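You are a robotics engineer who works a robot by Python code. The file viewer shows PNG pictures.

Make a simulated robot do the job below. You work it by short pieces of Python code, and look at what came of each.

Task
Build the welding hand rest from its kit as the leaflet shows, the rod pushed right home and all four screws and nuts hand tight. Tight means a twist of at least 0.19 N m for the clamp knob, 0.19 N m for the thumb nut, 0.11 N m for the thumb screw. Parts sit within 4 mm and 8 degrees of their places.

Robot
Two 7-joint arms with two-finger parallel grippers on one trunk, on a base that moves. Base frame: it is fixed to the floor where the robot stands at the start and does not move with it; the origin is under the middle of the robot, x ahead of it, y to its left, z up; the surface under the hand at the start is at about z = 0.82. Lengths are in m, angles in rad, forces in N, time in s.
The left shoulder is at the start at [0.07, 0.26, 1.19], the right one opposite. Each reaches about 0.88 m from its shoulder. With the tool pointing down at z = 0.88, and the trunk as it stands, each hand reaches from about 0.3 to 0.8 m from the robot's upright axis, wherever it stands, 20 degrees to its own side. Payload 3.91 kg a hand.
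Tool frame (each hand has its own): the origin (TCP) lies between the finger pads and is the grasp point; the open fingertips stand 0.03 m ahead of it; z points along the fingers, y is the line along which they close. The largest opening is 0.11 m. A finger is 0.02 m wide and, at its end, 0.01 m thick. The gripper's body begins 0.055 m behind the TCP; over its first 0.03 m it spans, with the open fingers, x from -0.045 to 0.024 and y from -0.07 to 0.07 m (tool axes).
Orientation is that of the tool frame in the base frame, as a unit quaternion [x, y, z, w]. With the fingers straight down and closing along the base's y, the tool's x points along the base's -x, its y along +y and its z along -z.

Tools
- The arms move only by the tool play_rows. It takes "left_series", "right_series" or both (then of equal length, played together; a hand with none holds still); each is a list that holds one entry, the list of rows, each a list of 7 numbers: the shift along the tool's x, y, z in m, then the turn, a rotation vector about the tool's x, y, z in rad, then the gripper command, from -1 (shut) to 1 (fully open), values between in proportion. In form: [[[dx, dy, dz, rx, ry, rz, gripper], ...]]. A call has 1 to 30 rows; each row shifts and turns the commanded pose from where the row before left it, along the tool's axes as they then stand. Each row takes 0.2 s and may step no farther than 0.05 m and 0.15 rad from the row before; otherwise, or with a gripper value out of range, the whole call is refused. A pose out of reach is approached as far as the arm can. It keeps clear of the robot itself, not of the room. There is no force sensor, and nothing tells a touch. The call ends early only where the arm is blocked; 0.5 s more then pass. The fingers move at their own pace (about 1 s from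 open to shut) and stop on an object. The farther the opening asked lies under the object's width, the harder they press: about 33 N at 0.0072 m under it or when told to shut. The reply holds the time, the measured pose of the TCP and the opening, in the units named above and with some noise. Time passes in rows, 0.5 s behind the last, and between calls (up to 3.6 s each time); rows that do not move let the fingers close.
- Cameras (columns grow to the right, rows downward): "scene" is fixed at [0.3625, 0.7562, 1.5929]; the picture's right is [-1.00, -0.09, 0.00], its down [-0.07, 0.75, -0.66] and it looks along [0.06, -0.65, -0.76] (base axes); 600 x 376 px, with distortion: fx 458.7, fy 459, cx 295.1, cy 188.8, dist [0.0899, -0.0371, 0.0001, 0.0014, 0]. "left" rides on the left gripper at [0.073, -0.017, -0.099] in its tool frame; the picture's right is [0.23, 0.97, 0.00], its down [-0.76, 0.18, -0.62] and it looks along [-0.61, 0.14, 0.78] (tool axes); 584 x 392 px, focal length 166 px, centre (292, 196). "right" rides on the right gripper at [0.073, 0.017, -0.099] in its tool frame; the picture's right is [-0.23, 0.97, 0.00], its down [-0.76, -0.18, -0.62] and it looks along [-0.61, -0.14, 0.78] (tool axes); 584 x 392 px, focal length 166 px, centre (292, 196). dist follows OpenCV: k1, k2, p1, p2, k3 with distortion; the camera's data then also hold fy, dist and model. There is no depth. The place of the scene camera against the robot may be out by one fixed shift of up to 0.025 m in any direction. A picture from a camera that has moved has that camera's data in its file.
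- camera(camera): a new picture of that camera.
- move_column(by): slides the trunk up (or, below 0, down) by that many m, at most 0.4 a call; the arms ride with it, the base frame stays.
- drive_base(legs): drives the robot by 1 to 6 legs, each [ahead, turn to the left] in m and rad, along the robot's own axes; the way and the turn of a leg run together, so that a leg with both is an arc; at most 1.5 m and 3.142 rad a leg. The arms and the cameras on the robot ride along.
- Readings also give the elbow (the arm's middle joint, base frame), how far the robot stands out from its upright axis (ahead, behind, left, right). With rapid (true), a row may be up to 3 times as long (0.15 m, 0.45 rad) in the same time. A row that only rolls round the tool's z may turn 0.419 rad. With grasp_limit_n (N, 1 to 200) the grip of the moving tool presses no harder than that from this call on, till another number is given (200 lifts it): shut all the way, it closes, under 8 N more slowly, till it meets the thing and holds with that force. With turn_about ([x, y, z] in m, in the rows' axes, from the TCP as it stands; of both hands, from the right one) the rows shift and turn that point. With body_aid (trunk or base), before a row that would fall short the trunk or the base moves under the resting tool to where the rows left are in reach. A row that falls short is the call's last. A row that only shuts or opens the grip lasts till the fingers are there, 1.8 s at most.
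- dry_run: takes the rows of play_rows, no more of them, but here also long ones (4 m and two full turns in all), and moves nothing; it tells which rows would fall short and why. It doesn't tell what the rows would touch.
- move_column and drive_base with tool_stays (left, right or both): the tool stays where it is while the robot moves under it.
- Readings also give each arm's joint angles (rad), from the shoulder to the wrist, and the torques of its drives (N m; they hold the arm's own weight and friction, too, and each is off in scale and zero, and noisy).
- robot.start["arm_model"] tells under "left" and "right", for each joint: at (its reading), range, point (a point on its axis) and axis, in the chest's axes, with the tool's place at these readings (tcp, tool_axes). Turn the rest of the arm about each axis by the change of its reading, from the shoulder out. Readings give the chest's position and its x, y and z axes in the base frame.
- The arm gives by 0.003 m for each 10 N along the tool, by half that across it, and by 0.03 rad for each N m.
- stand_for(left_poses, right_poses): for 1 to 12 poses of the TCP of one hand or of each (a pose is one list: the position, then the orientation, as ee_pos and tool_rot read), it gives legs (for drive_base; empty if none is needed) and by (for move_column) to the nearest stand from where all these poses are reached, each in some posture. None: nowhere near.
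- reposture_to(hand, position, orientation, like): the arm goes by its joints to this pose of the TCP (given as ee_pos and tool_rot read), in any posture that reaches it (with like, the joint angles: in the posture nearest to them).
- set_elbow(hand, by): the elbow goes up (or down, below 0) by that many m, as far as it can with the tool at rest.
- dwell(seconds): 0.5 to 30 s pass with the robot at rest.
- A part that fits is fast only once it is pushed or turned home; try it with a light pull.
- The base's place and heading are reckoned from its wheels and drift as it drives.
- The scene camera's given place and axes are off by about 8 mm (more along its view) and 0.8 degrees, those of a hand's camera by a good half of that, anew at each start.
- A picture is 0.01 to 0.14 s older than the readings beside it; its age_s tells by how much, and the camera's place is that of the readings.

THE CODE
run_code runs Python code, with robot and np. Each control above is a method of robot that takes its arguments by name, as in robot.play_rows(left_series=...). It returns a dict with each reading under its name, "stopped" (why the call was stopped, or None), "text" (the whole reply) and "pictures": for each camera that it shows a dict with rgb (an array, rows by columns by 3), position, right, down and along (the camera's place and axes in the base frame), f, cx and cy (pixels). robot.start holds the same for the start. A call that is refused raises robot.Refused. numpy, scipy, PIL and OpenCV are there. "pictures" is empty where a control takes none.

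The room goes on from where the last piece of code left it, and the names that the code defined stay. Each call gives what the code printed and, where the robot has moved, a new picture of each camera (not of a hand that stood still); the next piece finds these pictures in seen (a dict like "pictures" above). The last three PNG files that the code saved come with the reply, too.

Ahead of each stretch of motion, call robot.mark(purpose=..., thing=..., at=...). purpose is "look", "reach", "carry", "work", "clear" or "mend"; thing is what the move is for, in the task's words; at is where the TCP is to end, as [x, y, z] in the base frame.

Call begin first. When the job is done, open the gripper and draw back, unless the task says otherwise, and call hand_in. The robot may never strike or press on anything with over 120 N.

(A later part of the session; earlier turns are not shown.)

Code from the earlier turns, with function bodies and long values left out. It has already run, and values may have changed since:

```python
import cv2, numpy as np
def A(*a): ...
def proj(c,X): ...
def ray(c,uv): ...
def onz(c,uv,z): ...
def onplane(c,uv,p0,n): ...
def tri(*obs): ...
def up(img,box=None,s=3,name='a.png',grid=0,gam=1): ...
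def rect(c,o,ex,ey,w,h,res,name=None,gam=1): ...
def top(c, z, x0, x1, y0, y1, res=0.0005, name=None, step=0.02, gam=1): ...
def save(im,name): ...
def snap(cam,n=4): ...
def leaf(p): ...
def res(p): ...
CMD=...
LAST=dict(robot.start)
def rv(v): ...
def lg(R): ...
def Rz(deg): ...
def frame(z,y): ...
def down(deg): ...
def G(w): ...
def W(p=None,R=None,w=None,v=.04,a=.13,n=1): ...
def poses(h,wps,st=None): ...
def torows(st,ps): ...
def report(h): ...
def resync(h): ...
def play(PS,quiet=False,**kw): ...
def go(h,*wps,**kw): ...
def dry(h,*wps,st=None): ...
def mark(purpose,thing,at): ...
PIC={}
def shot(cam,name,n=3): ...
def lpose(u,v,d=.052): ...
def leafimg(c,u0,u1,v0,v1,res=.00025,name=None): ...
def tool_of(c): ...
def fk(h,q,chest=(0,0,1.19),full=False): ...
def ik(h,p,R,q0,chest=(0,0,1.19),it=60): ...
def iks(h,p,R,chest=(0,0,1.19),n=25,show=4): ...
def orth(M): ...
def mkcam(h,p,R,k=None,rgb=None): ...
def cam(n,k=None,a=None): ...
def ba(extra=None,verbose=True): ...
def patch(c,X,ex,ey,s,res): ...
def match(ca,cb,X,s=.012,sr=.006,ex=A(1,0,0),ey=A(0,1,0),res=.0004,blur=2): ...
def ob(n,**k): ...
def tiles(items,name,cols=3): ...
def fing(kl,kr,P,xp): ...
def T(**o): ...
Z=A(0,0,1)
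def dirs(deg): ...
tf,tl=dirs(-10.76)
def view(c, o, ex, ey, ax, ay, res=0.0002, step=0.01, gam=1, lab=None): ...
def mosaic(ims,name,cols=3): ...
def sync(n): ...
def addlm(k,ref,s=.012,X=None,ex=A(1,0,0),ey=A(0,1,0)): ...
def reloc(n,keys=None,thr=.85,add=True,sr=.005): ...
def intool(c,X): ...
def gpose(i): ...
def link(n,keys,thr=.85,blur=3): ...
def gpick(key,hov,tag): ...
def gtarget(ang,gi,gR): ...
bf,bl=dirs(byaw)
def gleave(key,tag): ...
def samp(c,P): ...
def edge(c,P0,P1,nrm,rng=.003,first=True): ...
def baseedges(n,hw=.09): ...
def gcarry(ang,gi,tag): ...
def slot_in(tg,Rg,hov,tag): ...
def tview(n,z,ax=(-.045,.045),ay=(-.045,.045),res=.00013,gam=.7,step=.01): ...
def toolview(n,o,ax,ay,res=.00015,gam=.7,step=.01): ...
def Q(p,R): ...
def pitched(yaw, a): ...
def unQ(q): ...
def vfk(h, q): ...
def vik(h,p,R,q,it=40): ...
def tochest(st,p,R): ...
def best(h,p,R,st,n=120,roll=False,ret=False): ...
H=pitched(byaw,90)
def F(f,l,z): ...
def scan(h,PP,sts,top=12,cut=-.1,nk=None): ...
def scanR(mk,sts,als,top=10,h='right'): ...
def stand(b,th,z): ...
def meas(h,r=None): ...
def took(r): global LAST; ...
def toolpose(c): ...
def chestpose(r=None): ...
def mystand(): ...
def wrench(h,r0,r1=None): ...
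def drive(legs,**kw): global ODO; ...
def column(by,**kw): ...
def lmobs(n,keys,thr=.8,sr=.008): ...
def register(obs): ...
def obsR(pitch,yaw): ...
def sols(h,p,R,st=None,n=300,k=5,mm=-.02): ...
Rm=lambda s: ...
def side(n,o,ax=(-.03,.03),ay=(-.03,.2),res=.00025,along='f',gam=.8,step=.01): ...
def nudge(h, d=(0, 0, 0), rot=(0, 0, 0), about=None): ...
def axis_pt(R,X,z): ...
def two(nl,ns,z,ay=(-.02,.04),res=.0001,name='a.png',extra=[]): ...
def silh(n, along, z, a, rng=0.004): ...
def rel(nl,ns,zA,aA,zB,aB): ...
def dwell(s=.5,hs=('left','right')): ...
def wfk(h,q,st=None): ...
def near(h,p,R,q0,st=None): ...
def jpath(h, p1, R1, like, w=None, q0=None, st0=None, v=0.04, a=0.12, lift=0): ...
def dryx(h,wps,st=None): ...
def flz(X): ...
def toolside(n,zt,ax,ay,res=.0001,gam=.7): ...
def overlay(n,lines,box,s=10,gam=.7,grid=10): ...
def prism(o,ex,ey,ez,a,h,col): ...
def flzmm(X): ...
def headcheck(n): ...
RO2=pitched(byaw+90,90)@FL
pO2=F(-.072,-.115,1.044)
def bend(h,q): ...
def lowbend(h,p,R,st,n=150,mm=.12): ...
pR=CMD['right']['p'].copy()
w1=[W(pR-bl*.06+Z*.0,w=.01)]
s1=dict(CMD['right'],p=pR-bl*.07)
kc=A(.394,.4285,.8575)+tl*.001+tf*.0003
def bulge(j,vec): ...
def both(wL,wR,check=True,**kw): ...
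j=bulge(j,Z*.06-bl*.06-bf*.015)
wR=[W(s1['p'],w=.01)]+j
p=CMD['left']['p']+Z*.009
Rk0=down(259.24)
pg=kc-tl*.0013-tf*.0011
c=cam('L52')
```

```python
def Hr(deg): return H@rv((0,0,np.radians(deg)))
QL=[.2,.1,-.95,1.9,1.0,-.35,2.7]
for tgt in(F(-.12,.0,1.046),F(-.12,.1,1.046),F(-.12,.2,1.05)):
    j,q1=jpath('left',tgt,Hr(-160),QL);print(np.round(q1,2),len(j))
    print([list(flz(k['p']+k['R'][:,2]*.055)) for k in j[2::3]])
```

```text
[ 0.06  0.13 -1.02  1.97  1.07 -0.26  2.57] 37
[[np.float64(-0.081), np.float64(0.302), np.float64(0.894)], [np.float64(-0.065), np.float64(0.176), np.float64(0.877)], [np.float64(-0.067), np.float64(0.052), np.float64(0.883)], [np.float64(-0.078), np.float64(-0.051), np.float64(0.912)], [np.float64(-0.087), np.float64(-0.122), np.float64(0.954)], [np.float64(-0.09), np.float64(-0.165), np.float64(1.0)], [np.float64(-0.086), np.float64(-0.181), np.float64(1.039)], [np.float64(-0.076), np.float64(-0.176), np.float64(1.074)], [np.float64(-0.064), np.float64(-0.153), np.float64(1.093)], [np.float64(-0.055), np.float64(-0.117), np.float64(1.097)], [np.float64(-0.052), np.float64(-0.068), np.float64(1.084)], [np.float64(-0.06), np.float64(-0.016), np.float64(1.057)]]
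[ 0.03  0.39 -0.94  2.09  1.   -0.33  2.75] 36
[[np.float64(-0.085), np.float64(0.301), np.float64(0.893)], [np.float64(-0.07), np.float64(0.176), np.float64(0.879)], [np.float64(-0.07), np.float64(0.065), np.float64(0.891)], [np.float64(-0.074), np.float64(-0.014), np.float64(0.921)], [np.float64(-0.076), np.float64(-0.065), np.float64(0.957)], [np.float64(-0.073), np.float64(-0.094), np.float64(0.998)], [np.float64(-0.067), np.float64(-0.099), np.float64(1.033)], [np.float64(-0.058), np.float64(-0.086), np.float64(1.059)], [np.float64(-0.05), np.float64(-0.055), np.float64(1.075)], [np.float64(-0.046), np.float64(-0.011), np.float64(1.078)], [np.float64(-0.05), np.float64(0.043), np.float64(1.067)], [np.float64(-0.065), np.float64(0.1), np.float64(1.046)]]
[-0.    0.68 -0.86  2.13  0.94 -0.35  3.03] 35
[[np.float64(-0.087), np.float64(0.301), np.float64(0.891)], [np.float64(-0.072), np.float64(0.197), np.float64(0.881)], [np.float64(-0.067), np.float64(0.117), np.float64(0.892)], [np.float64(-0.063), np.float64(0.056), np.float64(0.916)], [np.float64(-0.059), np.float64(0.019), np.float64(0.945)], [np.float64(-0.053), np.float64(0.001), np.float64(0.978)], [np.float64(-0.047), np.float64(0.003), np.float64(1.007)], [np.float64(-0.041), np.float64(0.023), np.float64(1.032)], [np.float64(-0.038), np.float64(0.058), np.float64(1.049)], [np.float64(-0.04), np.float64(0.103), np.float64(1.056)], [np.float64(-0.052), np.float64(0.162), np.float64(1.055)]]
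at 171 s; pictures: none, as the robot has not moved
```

```python
def tryshift(dl,df,tgt,dz=0,r0_=-150,r1_=140):
    s=bl*dl+bf*df+Z*dz
    R0_=CMD['left']['R'];R1_=Hr(r0_)
    wps=[W(F(-.14,.28,1.06)+s*.8,R0_@rv(.7*lg(R0_.T@R1_))),W(tgt+s-bf*.04,R1_),W(tgt+s)]+[W(R=Hr(a)) for a in np.linspace(r0_,r1_,5)[1:]]
    ps=poses('left',[dict(k,v=.1,a=.42) for k in wps]);t=robot.dry_run(left_series=[torows(CMD['left'],ps)])['text'];print(dl,df,dz,len(ps),t[:170])
for dl,df,dz in((0,0,0),(.1,0,0),(.1,.05,0),(.16,0,0),(.16,.05,0),(.22,0,0),(.1,0,-.06),(0,.1,0)):
    tryshift(dl,df,F(-.075,0,1.046),dz)
print(np.degrees(np.linalg.norm(lg(CMD['left']['R'].T@Hr(-150)))),np.degrees(lg(CMD['left']['R'].T@Hr(-150))))
```

```text
0 0 0 25 left hand would fall short: row 4, 5, 6, 7, 8, 9, 10, 11, 12, 13, 14, 15, 16, 17 (row 4: joint 3, 5 at its end (1 is at the shoulder); short by 0.023 m and 0.244 rad; ano
0.1 0 0 25 left hand would fall short: row 4, 5, 6, 7, 8, 9, 10, 11, 12, 13, 14, 15, 16, 17 (row 4: joint 3, 5 at its end (1 is at the shoulder); short by 0.006 m and 0.087 rad; ano
0.1 0.05 0 25 left hand would fall short: row 5, 6, 7, 8, 9, 10, 11, 12, 13, 14, 15, 16, 17, 18 (row 5: joint 3, 5 at its end (1 is at the shoulder); short by 0.016 m and 0.279 rad; an
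0.16 0 0 25 left hand would fall short: row 5, 6, 7, 8, 9, 10, 11, 12, 13, 14, 15, 16, 17, 18, 19 (row 5: joint 3 at its end (1 is at the shoulder); short by 0.015 m and 0.332 rad; a
0.16 0.05 0 25 left hand would fall short: row 7, 8, 9, 10, 11, 12, 13, 14, 15, 16, 17, 18, 19, 20 (row 7: joint 5, 7 at its end (1 is at the shoulder); short by 0.054 m and 0.157 rad; 
0.22 0 0 25 left hand would fall short: row 7, 8, 9, 10, 11, 12, 13, 14, 15, 16, 17, 18, 19 (row 7: joint 5, 7 at its end (1 is at the shoulder); short by 0.02 m and 0.052 rad; anoth
0.1 0 -0.06 25 left hand would fall short: row 4, 5, 6, 7, 8, 9, 10, 11, 12, 18, 19, 20, 21, 22, 23, 24, 25 (row 4: joint 3, 5 at its end (1 is at the shoulder); short by 0.002 m and 0.
0 0.1 0 25 left hand would fall short: row 5, 6, 7, 8, 9, 10, 11, 12, 13, 14, 15, 16, 17, 18, 19 (row 5: joint 3, 5 at its end (1 is at the shoulder); short by 0.035 m and 0.349 rad
140.6550739262463 [-55.2979  89.991   92.8849]
at 171 s; pictures: scene
```

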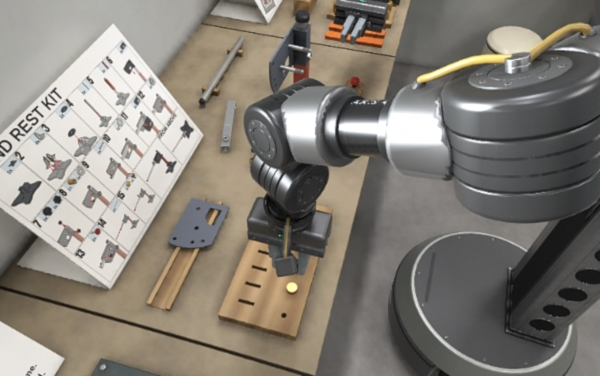

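```python
def tryshift(dl,df,tgt,dz=0,rolls=(30,-30,-90,-150,-60,30,90,150)):
    s=bl*dl+bf*df+Z*dz
    R0_=CMD['left']['R'];R1_=Hr(90)
    wps=[W(F(-.10,.38,1.06)+bf*df+Z*dz,R0_@rv(.7*lg(R0_.T@R1_))),W(tgt+s-bf*.02+bl*.08,R1_),W(tgt+s)]
    n0=len(poses('left',[dict(k,v=.1,a=.4) for k in wps]))
    ps=poses('left',[dict(k,v=.1,a=.4) for k in wps]+[W(R=Hr(a),a=1.6) for a in rolls]);t=robot.dry_run(left_series=[torows(CMD['left'],ps)])['text'];print(dl,df,dz,n0,len(ps),t[:200])
for dl,df,dz in((0,0,0),(.1,0,0),(.1,.05,0),(.16,0,0),(.16,.05,0),(.22,0,0),(.22,.05,0),(.28,0,0),(0,.1,0),(0,.1,-.06),(.16,.05,-.06)):
    tryshift(dl,df,F(-.075,0,1.046),dz)
```

```text
0 0 0 8 16 every row is in reach
0.1 0 0 7 15 every row is in reach
0.1 0.05 0 7 15 every row is in reach
0.16 0 0 6 14 every row is in reach
0.16 0.05 0 6 14 every row is in reach
0.22 0 0 6 14 every row is in reach
0.22 0.05 0 6 14 every row is in reach
0.28 0 0 6 14 every row is in reach
0 0.1 0 8 16 every row is in reach
0 0.1 -0.06 8 16 every row is in reach
0.16 0.05 -0.06 6 14 every row is in reach
at 171 s; pictures: scene
```

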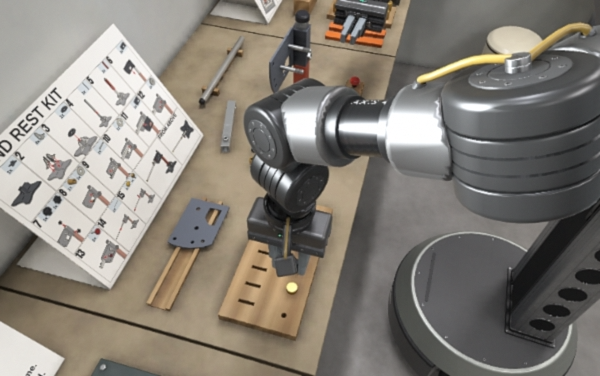

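```python
def dryroll(wps,rolls,h='left'):
    ps=poses(h,wps);k=int(np.ceil(len(ps)/(29-len(rolls))));ps=ps[k-1:-1:k]+[ps[-1]]
    ps+=[(ps[-1][0],Hr(a),ps[-1][2]) for a in rolls]
    t=robot.dry_run(**{h+'_series':[torows(CMD[h],ps)]})['text'];print(len(ps),t[:250]);return 'every row' in t
R0_=CMD['left']['R'];R1_=Hr(90)
wA=[W(F(-.11,.38,1.06),R0_@rv(.7*lg(R0_.T@R1_))),W(F(-.125,.22,1.05),R1_)]
wB=wA+[W(F(-.125,.11,1.046),Hr(20),a=.145),W(F(-.115,.0,1.046),Hr(-50),a=.145)]
okB=dryroll(wB,(-110,-150,-60,30,120,150))
okA=dryroll(wA+[W(F(-.115,.0,1.046))],(0,-90,-150,-60,30,120,150))
```

```text
22 every row is in reach
27 every row is in reach
at 171 s; pictures: scene
```

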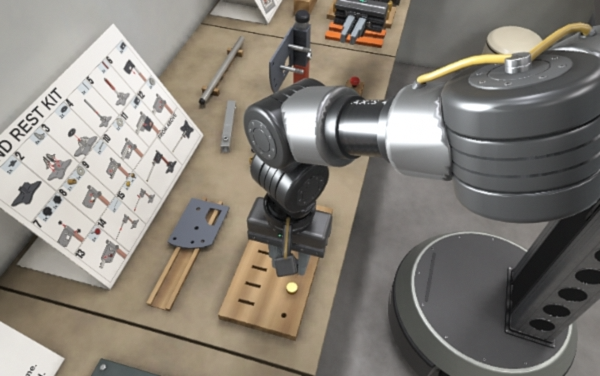

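```python
wC=wA+[W(F(-.125,.11,1.046),Hr(0),a=.145),W(F(-.115,.0,1.046),Hr(-90),a=.145)]
assert dryroll(wC,(-150,-60,30,120,150))
go('left',*wC);print(LAST['text'])
shot('left','L53');shot('right','R36',6);shot('scene','S29',6)
mosaic([side('L53',F(-.0195,0,1.046),(-.03,.03),(-.03,.03),.0001,step=.005),side('R36',F(0,0,1.046),(-.12,.02),(-.03,.03),.00015,'l')],'a.png')
```

```text
23 every row is in reach
left t=178.9 p [ 0.2921 -0.0119  1.0441] dp mm [-1.3 -0.1 -1.9] dR deg [ 0.28 -0.09  0.15] gap 0.0307 q [ 0.12  0.15 -1.09  1.95  1.14 -0.28  1.37] tq [8.4, -3.04, 0.49, 4.68, 0.06, 0.95, -0.04] ch 1.3596
clock: 178.9
left_ee_pos: [0.2949, -0.0122, 1.0441]
left_tool_rot: [-0.434, 0.558, -0.556, 0.437]
left_finger_gap: 0.0307
left_joint angles: [0.115, 0.148, -1.086, 1.948, 1.136, -0.284, 1.372]
left_joint torques: [8.4, -3.04, 0.49, 4.68, 0.06, 0.95, -0.04]
left_elbow: [-0.0139, 0.2753, 0.9863]
right_ee_pos: [0.3097, -0.1345, 1.0458]
right_tool_rot: [0.559, 0.431, 0.561, -0.432]
right_finger_gap: 0.0097
right_joint angles: [1.049, 0.553, -1.742, 1.424, 0.201, 0.684, -2.054]
right_joint torques: [21.0, 1.74, 6.9, 1.42, 1.4, 0.32, -0.15]
right_elbow: [0.0406, -0.4827, 1.1855]
left joints allow a turn about the tool's z of: [4.363, -1.745]
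trunk travel left (down, up): [-0.87, 0.07]
robot x, y, heading: [-0.2086, 0.023, -0.237]
stands out: [0.592, 0.284, 0.362, 0.509]
chest position: [-0.2058, 0.0241, 1.3596]
chest axes: [[0.971, -0.239, -0.0001], [0.239, 0.971, 0.0003], [0.0, -0.0003, 1.0]]
at 179 s; pictures: scene, right, left, a.png
```

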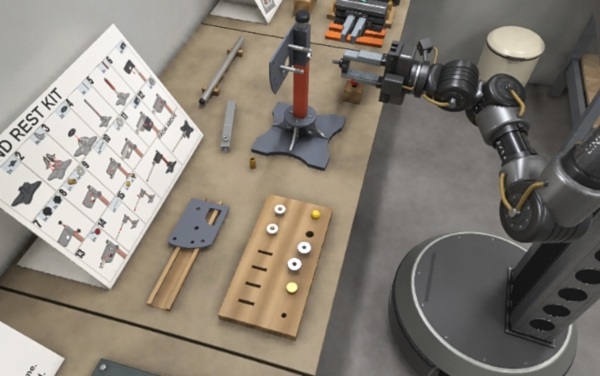

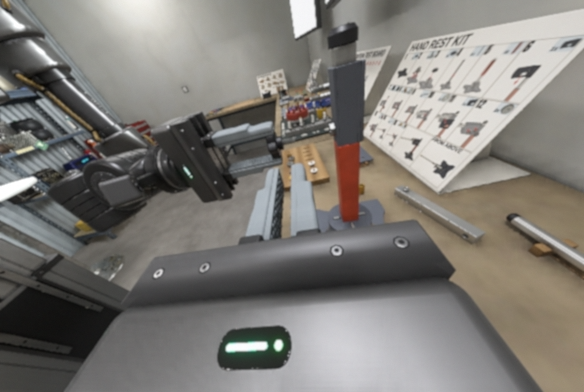

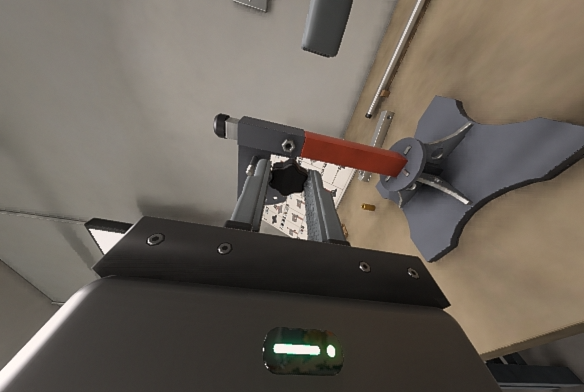

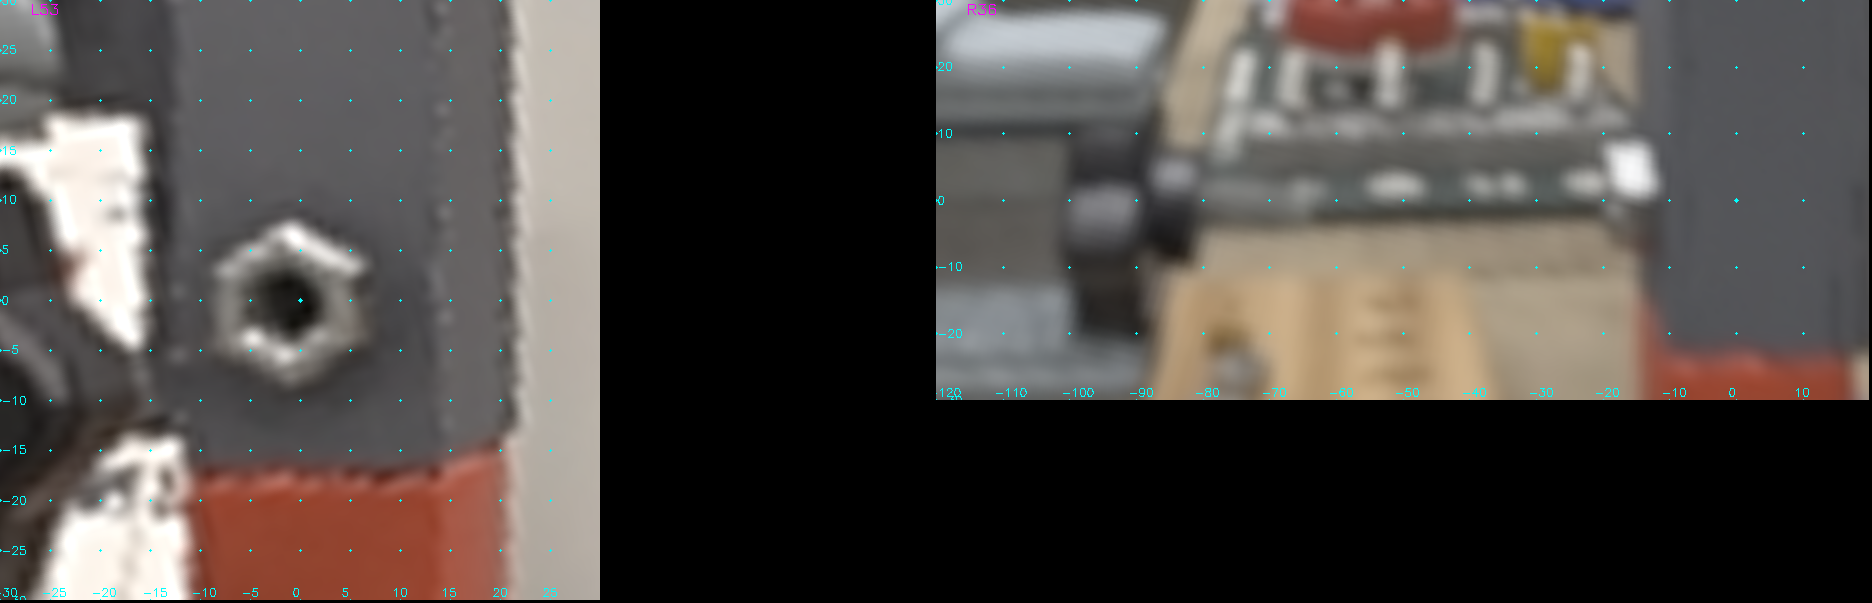

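```python
def diffview(n,n0,fn):
    c=dict(cam(n));c['rgb']=np.clip(128+2*(PIC[n]['rgb']-PIC[n0]['rgb']*PIC[n]['rgb'][:60].mean((0,1))/PIC[n0]['rgb'][:60].mean((0,1))),0,255);return fn(c)
mosaic([view(n,F(0,0,1.111),bf,bl,(-.05,.03),(0,.11),.0002,gam=.7) for n in('L48','L49')]+[view('L49',F(0,0,1.086),bf,bl,(-.05,.03),(0,.11),.0002,gam=.7)],'a.png')
mosaic([diffview('R36','R35',lambda c:side(c,F(0,0,1.046),(-.11,-.05),(-.02,.02),.0001,'l',step=.005,gam=1)),side('S29',F(0,0,1.046),(-.11,.02),(-.02,.02),.00015,'l',step=.005)],'b.png',2)
c=cam('L53');print(flzmm(c['p']),flzmm(c['p']+c['R']@A(.0009,-.0001,.0525)))
```

```text
[-116.4   -0.2 1044.9] [ -63.9   -1.  1045. ]
at 179 s; pictures: a.png, b.png
```

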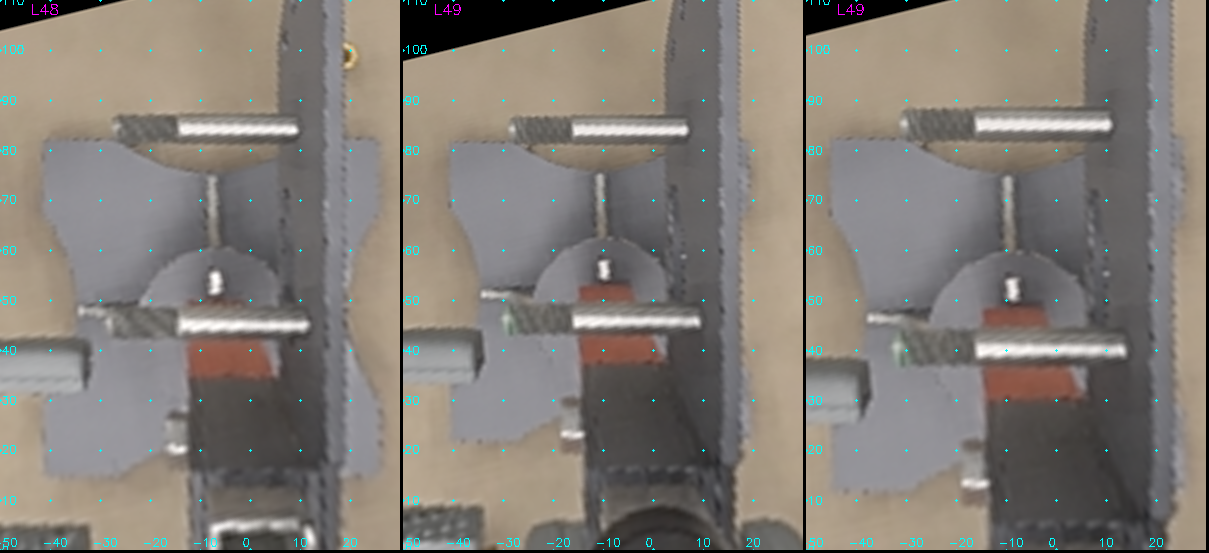

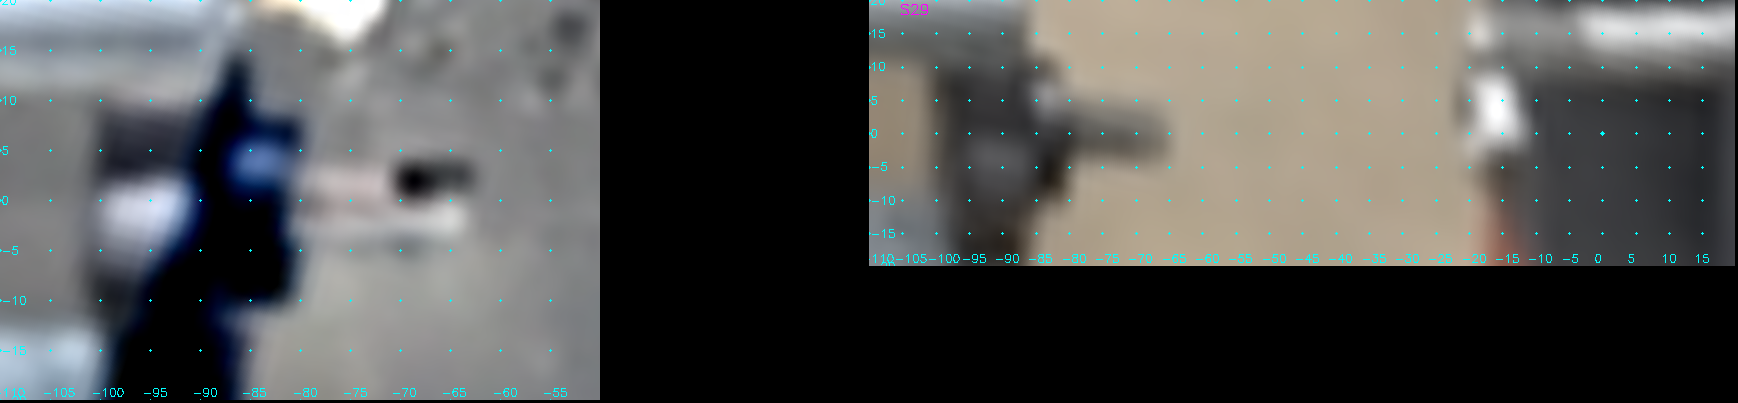

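```python
sync('L53');kt=A(.0009,-.0001,.0528)
BO=F(-.0195,.001,1.0459)
def axial(h,tip0,tip1,r0,r1,pt,Rb=None,w=None,step=22,v=.01):
    Rb=H if Rb is None else Rb;n=int(max(1,np.ceil(abs(r1-r0)/step),np.ceil(np.linalg.norm(tip1-tip0)/v)));out=[]
    for i in range(1,n+1):
        R=Rb@rv((0,0,np.radians(r0+(r1-r0)*i/n)));out.append(W(tip0+(tip1-tip0)*i/n-R@pt,R,w,v=.05,a=.41))
    return out
t0=CMD['left']['p']+CMD['left']['R']@kt
go('left',*axial('left',t0,BO-bf*.005,-90,-155,kt,step=8,v=.006))
shot('left','L54');shot('right','R37',6);shot('scene','S30',6)
c=cam('L54');print(flzmm(c['p']+c['R']@kt))
mosaic([side('L54',F(-.0134,0,1.046),(-.03,.03),(-.025,.07),.00016,step=.005),side('R37',F(0,0,1.046),(-.06,0),(-.02,.02),.0001,'l',step=.005),side('S30',F(0,0,1.046),(-.06,0),(-.02,.02),.0001,'l',step=.005)],'a.png')
```

```text
sync left [-1.4  0.1 -1.1] [ 0.29 -0.1   0.15]
left t=181.4 p [ 0.3299 -0.0215  1.045 ] dp mm [-0.5 -1.8 -0. ] dR deg [ 0.1  -0.05  0.03] gap 0.0307 q [ 0.12  0.1  -0.93  1.86  0.96 -0.3   2.56] tq [8.53, -3.7, -0.45, 5.63, 0.27, 0.99, -0.19] ch 1.3618
[ -23.8   -0.1 1046.5]
at 181 s; pictures: scene, left, a.png
```

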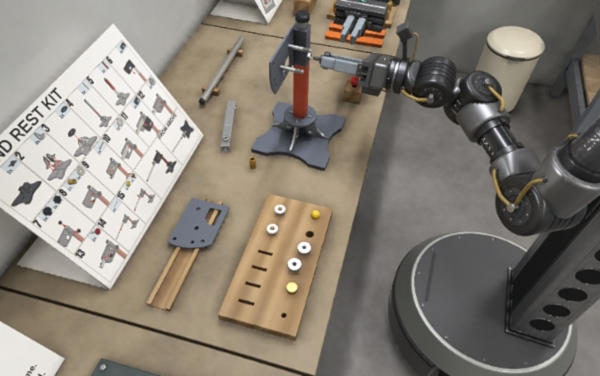

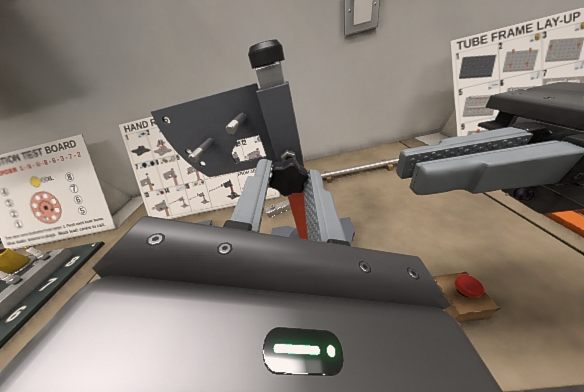

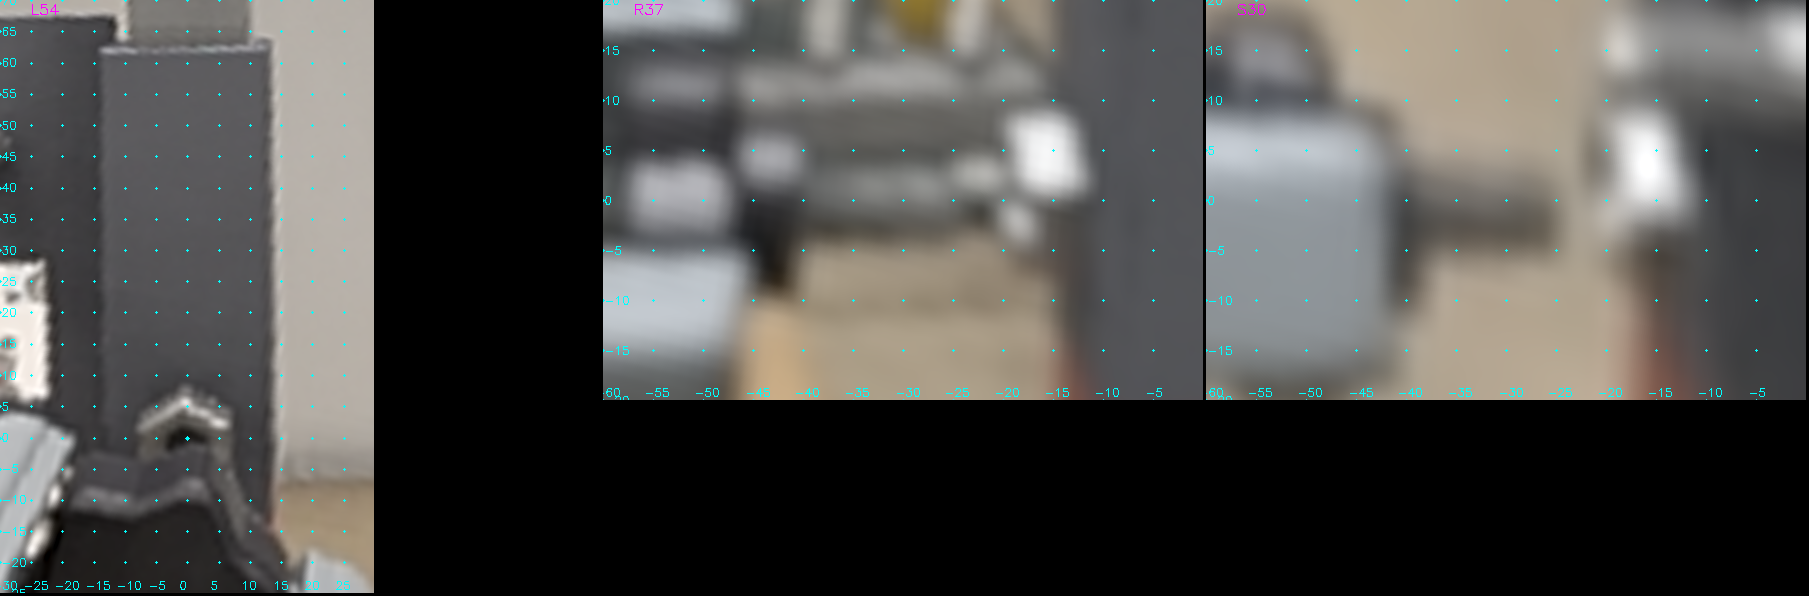

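```python
def tipnow(h,pt):
    p,R=meas(h);return flzmm(p+R@pt)
r0=LAST;t0=CMD['left']['p']+CMD['left']['R']@kt
mark('work','clamp knob',t0+bf*.01-CMD['left']['R']@kt)
go('left',*axial('left',t0,t0+bf*.0075+bl*.0002,-155,-155,kt,v=.002));wrench('left',r0);print(tipnow('left',kt))
shot('left','L55');shot('right','R38',6);shot('scene','S31',6)
def kview(r,s,l=None,name='a.png'):
    mosaic([side(r,F(0,0,1.046),(-.06,.025),(-.02,.02),.00013,'l',step=.005),side(s,F(0,0,1.046),(-.06,.025),(-.02,.02),.00013,'l',step=.005)],name)
kview('R38','S31')
```

```text
left t=182.4 p [ 0.3365 -0.0215  1.0457] dp mm [-1.2 -0.2  0.7] dR deg [ 0.15 -0.27  0.24] gap 0.0307 q [ 0.14  0.09 -0.92  1.84  0.95 -0.3   2.57] tq [10.53, -4.47, 1.09, 5.02, 0.18, 0.67, -0.14] ch 1.3601
applied F(f,l,z) [ 8.2 -1.1 -0.4] M [-0.06  0.2   0.13]
[ -18.1    0.9 1046.8]
at 182 s; pictures: scene, right, left, a.png
```

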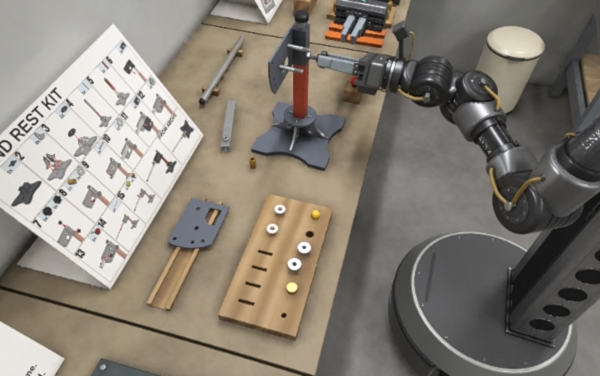

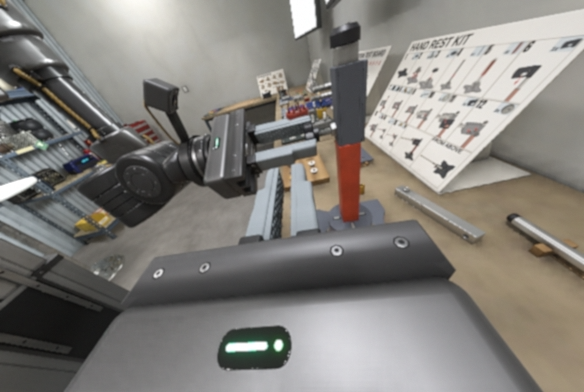

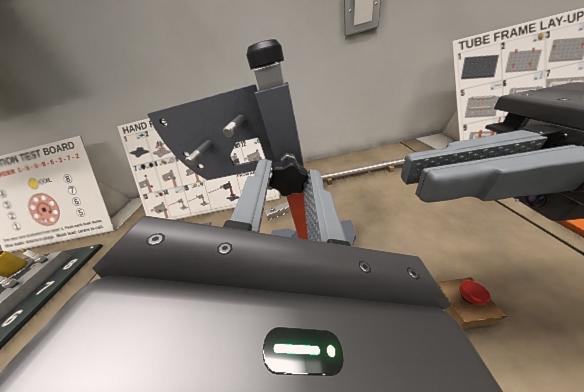

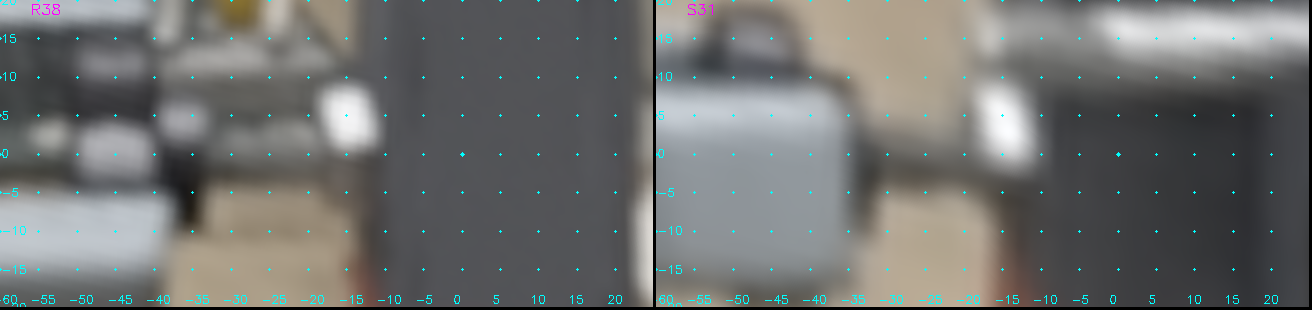

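```python
def stroke(h,pt,a0,a1,adv,Rb=None,step=22,**kw):
    Rb=H if Rb is None else Rb;t0=CMD[h]['p']+CMD[h]['R']@pt
    Rb=CMD[h]['R']@rv((0,0,-np.radians(a0)))
    wps=axial(h,t0,t0+Rb[:,2]*adv,a0,a1,pt,Rb,step=step)
    try: return go(h,*wps,**kw)
    except robot.Refused as e:
        print('refused',str(e)[:150]);return go(h,*wps,rapid=True,**kw)
stroke('left',kt,-155,145,.001);wrench('left',r0);print(tipnow('left',kt))
shot('right','R39',6);shot('scene','S32',6);shot('left','L56');kview('R39','S32')
```

```text
left t=185.7 p [ 0.3401 -0.0242  1.0458] dp mm [ 1.6 -1.8  0.6] dR deg [-0.11 -0.43  0.03] gap 0.0307 q [ 0.31  0.19 -1.21  1.81  1.22 -0.39 -2.56] tq [9.75, -2.65, 1.37, 3.5, 0.2, 0.34, -0.16] ch 1.3599
applied F(f,l,z) [10.  -0.1 -3.9] M [-0.03 -0.08 -0.01]
[ -14.    -0.1 1046.9]
at 186 s; pictures: scene, right, left, a.png
```

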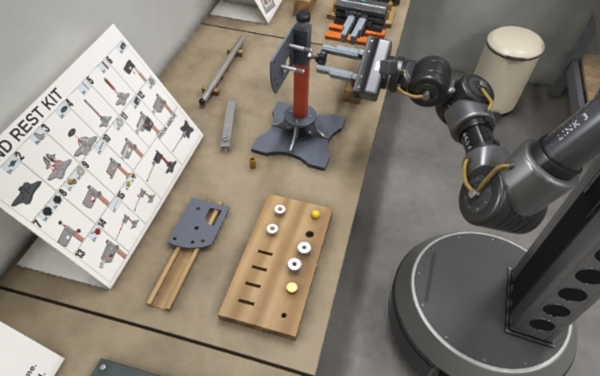

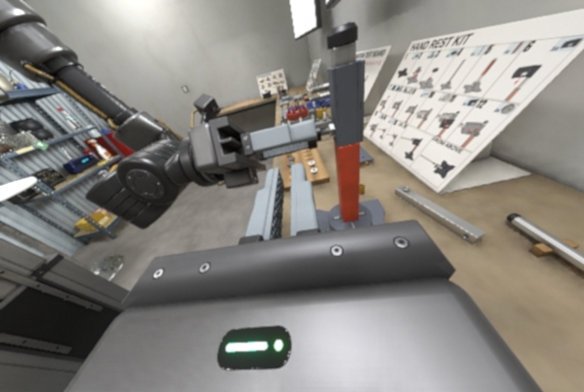

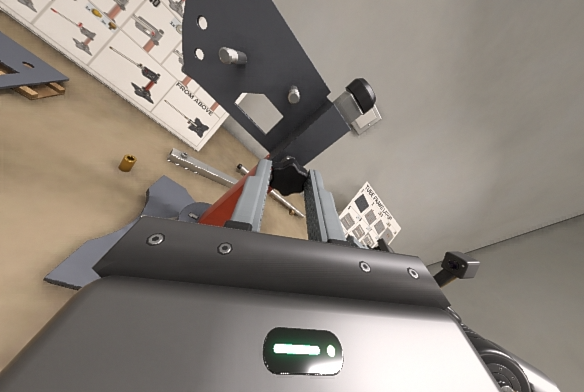

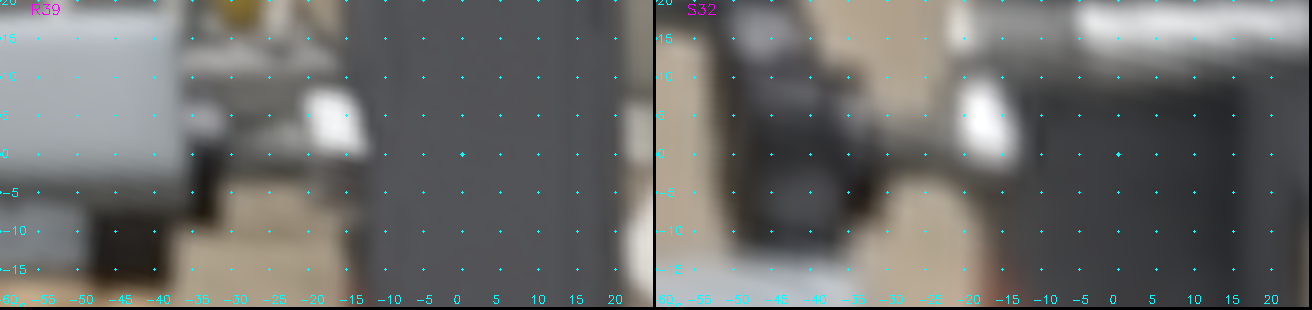

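```python
go('left',W(w=.044,n=2),quiet=True)
stroke('left',kt,145,-155,.0,quiet=False)
shot('left','L57');shot('right','R40',6);shot('scene','S33',6)
mosaic([tview('L57',.0175,(-.025,.025),(-.025,.025),.00012,step=.005),tview('L55',.0175,(-.025,.025),(-.025,.025),.00012,step=.005)],'b.png');kview('R40','S33')
```

```text
left t=190.0 p [ 0.3378 -0.0223  1.0454] dp mm [-0.9 -0.8  0.4] dR deg [-0.28  0.17 -0.02] gap 0.0439 q [-0.07 -0.15 -0.51  1.88  0.5  -0.2   2.41] tq [7.66, -6.44, -2.66, 6.66, -0.05, 0.79, -0.13] ch 1.3606
at 190 s; pictures: scene, right, left, b.png, a.png
```

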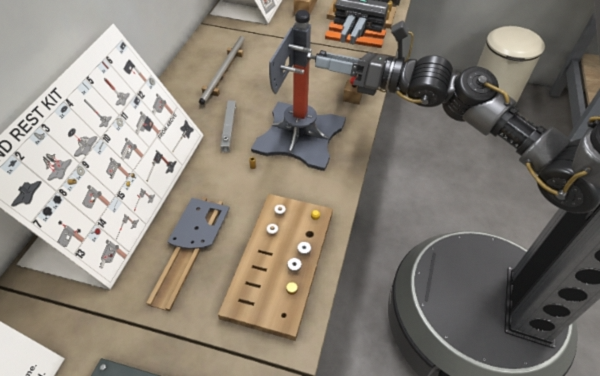

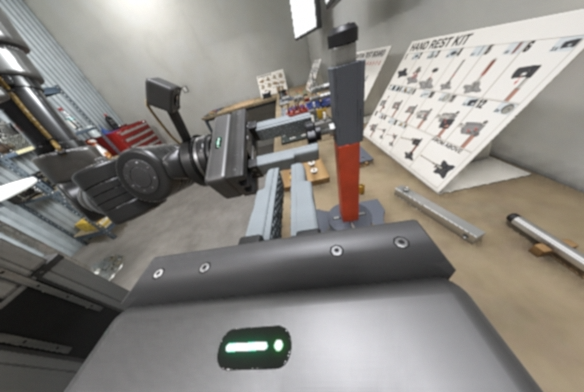

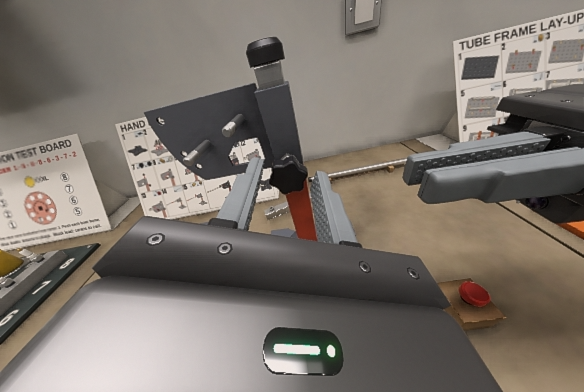

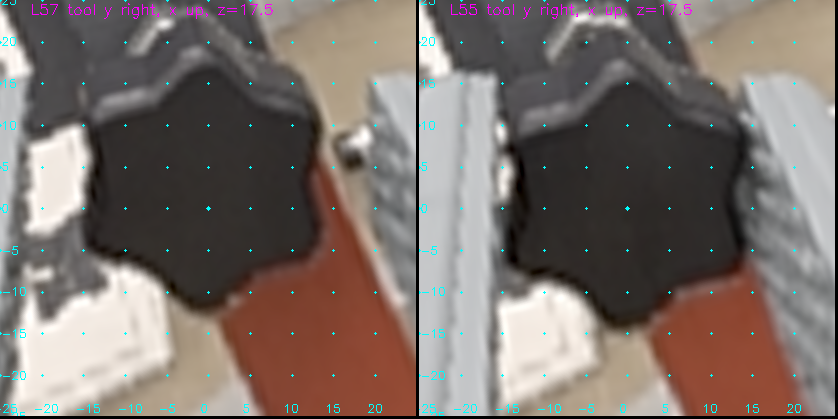

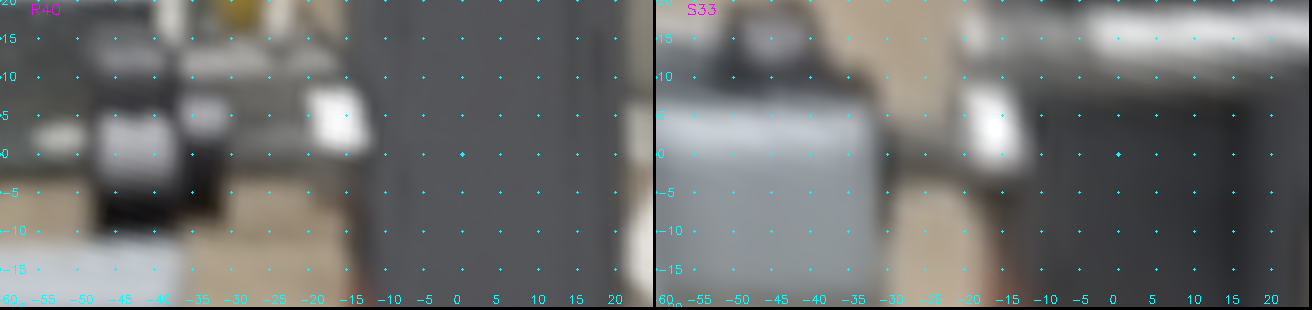

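```python
def turn(h,pt,deg,adv,step=22,**kw):
    t0=CMD[h]['p']+CMD[h]['R']@pt;Rb=CMD[h]['R'].copy()
    go(h,*axial(h,t0,t0+Rb[:,2]*adv,0,deg,pt,Rb,step=step),quiet=True,**kw)
    p,R=meas(h);e=lg(CMD[h]['R'].T@R)
    print('turn %d: t7 %.2f q7 %.2f gap %.4f lag %.2f deg'%(deg,LAST[h+'_joint torques'][6],LAST[h+'_joint angles'][6],LAST[h+'_finger_gap'],-np.degrees(e[2])),'dp',np.round(np.array([bf,bl,Z])@(p-CMD[h]['p'])*1e3,1),'tip',tipnow(h,pt))
    return LAST[h+'_joint torques'][6]
go('left',W(CMD['left']['p']+bf*.002,w=.036),W(w=.015),grasp_limit_n=12)
g0=LAST['left_finger_gap']
for d in(150,30,30,30,30,30):
    t7=turn('left',kt,d,d/360*.004,step=22 if d>30 else 10)
    if t7<-.33 or LAST['left_finger_gap']>g0+.001:break
shot('left','L58');shot('right','R41',6);shot('scene','S34',6);kview('R41','S34')
```

```text
left t=191.5 p [ 0.3413 -0.0219  1.0448] dp mm [ 0.7  0.  -0.2] dR deg [-0.31  0.06  0.13] gap 0.0313 q [-0.06 -0.16 -0.5   1.87  0.5  -0.2   2.41] tq [7.9, -6.35, -2.66, 5.74, -0.15, 0.72, -0.14] ch 1.3606
turn 150: t7 -0.13 q7 -0.05 gap 0.0313 lag 0.15 deg dp [ 0.5 -0.3  0.7] tip [ -11.9    0.9 1046.6]
turn 30: t7 -0.21 q7 -0.56 gap 0.0313 lag -0.27 deg dp [ 0.4 -0.3  0.6] tip [ -11.6    1.  1046.6]
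turn 30: t7 -0.18 q7 -1.05 gap 0.0313 lag 0.12 deg dp [-0.3 -1.8  0.1] tip [ -12.    -0.6 1046. ]
turn 30: t7 -0.21 q7 -1.55 gap 0.0313 lag 0.03 deg dp [-0.5 -1.8  0. ] tip [ -11.9   -0.5 1045.9]
turn 30: t7 -0.28 q7 -2.05 gap 0.0313 lag 0.10 deg dp [-0.9 -0.3  0.5] tip [ -11.9    0.8 1046.3]
turn 30: t7 -0.19 q7 -2.55 gap 0.0313 lag -0.01 deg dp [-1.   0.4 -0.1] tip [ -11.6    1.5 1045.7]
at 199 s; pictures: scene, right, left, a.png
```

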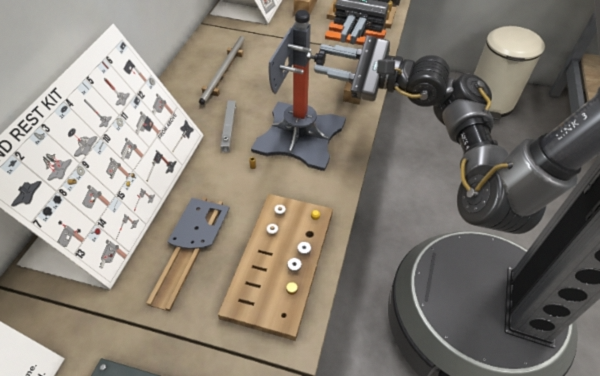

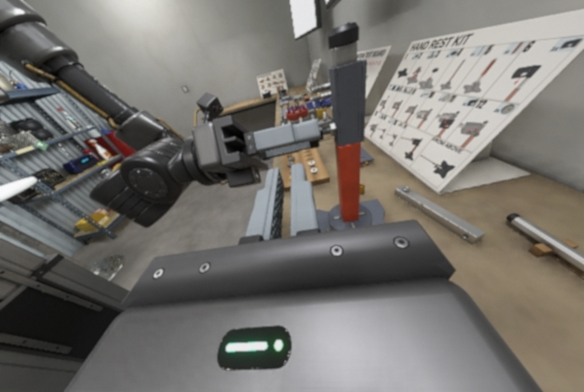

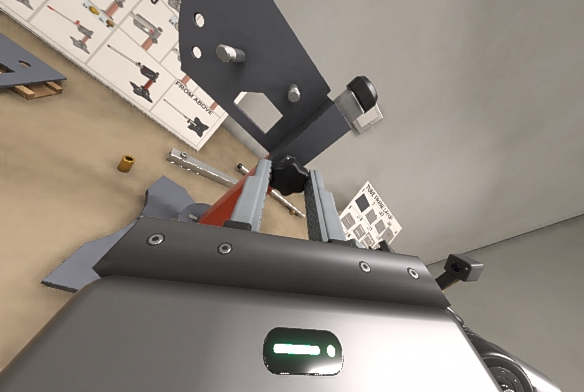

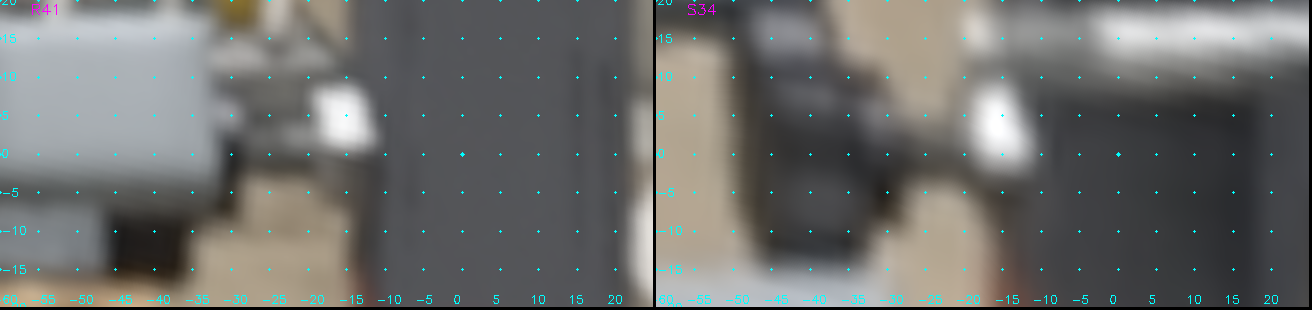

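```python
import inspect
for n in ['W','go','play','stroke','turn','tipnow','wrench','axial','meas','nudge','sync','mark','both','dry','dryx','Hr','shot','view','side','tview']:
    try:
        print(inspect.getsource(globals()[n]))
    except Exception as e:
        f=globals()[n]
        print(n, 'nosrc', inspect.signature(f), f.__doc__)
print(CMD)
```

```text
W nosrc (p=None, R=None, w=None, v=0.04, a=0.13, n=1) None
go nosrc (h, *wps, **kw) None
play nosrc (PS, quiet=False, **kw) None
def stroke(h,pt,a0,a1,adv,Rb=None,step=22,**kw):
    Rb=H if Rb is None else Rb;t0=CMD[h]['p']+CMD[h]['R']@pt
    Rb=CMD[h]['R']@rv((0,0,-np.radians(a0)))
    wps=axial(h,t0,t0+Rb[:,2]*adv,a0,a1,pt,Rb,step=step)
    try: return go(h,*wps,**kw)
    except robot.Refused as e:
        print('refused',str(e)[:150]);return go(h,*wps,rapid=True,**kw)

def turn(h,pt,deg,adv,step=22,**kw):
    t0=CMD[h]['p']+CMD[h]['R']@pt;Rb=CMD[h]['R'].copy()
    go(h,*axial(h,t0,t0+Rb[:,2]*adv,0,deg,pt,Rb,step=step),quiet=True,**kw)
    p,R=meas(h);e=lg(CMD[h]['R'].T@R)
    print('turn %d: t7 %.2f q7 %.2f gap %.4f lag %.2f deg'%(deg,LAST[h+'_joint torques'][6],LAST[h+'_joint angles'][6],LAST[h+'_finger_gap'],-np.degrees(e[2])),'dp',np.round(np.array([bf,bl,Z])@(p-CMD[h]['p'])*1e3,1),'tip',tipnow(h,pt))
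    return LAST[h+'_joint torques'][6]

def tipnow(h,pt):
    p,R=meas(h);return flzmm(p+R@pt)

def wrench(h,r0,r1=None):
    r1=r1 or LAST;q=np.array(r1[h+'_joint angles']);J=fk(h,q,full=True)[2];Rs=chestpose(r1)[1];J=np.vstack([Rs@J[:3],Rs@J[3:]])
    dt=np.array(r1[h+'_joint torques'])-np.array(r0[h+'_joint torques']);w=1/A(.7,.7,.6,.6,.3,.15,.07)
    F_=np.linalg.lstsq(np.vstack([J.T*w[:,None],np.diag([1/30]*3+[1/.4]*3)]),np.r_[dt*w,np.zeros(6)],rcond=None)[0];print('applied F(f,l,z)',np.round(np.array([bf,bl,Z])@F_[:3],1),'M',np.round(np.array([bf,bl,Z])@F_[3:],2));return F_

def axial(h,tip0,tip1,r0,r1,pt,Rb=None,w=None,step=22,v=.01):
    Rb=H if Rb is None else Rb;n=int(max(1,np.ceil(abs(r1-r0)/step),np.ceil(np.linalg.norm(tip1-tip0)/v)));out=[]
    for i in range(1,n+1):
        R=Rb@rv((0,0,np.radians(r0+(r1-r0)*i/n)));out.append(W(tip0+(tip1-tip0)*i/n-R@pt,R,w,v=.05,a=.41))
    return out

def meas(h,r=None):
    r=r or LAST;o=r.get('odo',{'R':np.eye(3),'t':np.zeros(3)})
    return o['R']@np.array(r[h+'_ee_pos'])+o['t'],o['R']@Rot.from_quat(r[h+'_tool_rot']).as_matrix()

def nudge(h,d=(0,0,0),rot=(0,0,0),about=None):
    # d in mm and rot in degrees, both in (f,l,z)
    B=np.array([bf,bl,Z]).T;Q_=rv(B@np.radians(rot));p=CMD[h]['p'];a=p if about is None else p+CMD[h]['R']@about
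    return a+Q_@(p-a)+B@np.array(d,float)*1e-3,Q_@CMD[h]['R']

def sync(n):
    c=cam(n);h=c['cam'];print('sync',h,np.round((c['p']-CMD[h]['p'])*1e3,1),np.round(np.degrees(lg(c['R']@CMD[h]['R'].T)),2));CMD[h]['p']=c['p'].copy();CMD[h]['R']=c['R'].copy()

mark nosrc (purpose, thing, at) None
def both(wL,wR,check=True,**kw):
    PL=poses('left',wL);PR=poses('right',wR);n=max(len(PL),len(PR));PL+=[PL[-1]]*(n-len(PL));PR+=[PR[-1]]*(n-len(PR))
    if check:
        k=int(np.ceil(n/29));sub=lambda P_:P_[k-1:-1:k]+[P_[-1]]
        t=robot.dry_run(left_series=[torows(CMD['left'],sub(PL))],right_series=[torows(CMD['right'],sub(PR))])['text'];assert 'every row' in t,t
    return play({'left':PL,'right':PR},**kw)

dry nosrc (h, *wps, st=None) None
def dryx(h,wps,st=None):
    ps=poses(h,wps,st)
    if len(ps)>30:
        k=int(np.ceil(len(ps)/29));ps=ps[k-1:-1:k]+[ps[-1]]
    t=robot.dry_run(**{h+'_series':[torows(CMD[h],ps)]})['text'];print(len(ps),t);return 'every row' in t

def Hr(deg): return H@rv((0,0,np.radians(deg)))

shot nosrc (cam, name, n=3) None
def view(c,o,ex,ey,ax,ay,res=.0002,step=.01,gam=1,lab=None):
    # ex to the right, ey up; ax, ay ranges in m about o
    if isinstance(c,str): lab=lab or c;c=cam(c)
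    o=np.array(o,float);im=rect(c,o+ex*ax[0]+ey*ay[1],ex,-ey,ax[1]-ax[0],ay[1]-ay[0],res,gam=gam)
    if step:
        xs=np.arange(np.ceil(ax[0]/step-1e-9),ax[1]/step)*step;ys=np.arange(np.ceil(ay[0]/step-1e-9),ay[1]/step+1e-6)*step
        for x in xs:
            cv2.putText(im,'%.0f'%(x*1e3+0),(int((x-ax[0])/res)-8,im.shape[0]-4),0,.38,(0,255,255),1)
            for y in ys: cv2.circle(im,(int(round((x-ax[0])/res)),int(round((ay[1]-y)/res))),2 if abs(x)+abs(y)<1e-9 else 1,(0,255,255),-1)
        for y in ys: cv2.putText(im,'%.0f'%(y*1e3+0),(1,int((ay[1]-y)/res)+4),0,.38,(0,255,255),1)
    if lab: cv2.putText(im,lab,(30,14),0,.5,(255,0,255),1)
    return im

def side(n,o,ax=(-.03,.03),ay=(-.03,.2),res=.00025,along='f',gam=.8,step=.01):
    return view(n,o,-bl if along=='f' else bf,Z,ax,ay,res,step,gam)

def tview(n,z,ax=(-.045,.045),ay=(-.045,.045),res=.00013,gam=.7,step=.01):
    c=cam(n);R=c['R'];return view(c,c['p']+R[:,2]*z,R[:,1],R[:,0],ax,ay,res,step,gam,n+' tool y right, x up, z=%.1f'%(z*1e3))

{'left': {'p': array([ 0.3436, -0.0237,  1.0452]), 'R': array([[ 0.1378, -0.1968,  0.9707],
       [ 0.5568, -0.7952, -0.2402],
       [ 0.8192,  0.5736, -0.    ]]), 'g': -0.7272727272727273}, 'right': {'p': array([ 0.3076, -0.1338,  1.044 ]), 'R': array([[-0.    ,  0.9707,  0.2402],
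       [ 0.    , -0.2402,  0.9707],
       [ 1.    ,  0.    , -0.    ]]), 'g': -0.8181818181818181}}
at 199 s; pictures: none, as the robot has not moved
```

```python
mark('work','clamp knob',CMD['left']['p'])
go('left',W(w=.044,n=1),quiet=True)
stroke('left',kt,145,-155,.0008,quiet=True)
go('left',W(w=.015,n=1),quiet=True,grasp_limit_n=12)
print(LAST['left_finger_gap'],LAST['left_joint torques'][6],tipnow('left',kt))
t=turn('left',kt,66,.0004)
if t>-.36: t=turn('left',kt,44,.0003)
if t>-.36: t=turn('left',kt,44,.0003)
shot('right','R42');shot('left','L59')
im=[side('R42',F(-.03,0,1.046),ax=(-.05,.05),ay=(-.04,.04),res=.0002,along='l')]
mosaic(im,'a')
```

```text
0.0316 -0.17 [  -8.8    0.2 1045.8]
turn 66: t7 -0.24 q7 1.34 gap 0.0316 lag -0.13 deg dp [ 0.1 -0.6  0.6] tip [  -9.4    0.8 1046.7]
turn 44: t7 -0.22 q7 0.63 gap 0.0316 lag -0.14 deg dp [ 1.1 -0.1  0.6] tip [  -8.     0.8 1046.9]
turn 44: t7 -0.13 q7 -0.11 gap 0.0316 lag -0.22 deg dp [-1.3 -0.5 -1.2] tip [ -10.2    0.7 1044.9]
Traceback (most recent call last):
  File "code105", line 11, in <module>
    mosaic(im,'a')
    ~~~~~~^^^^^^^^
  File "code18", line 26, in mosaic
    save(o,name)
    ~~~~^^^^^^^^
ValueError: unknown file extension:
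at 208 s; pictures: scene, right, left
```

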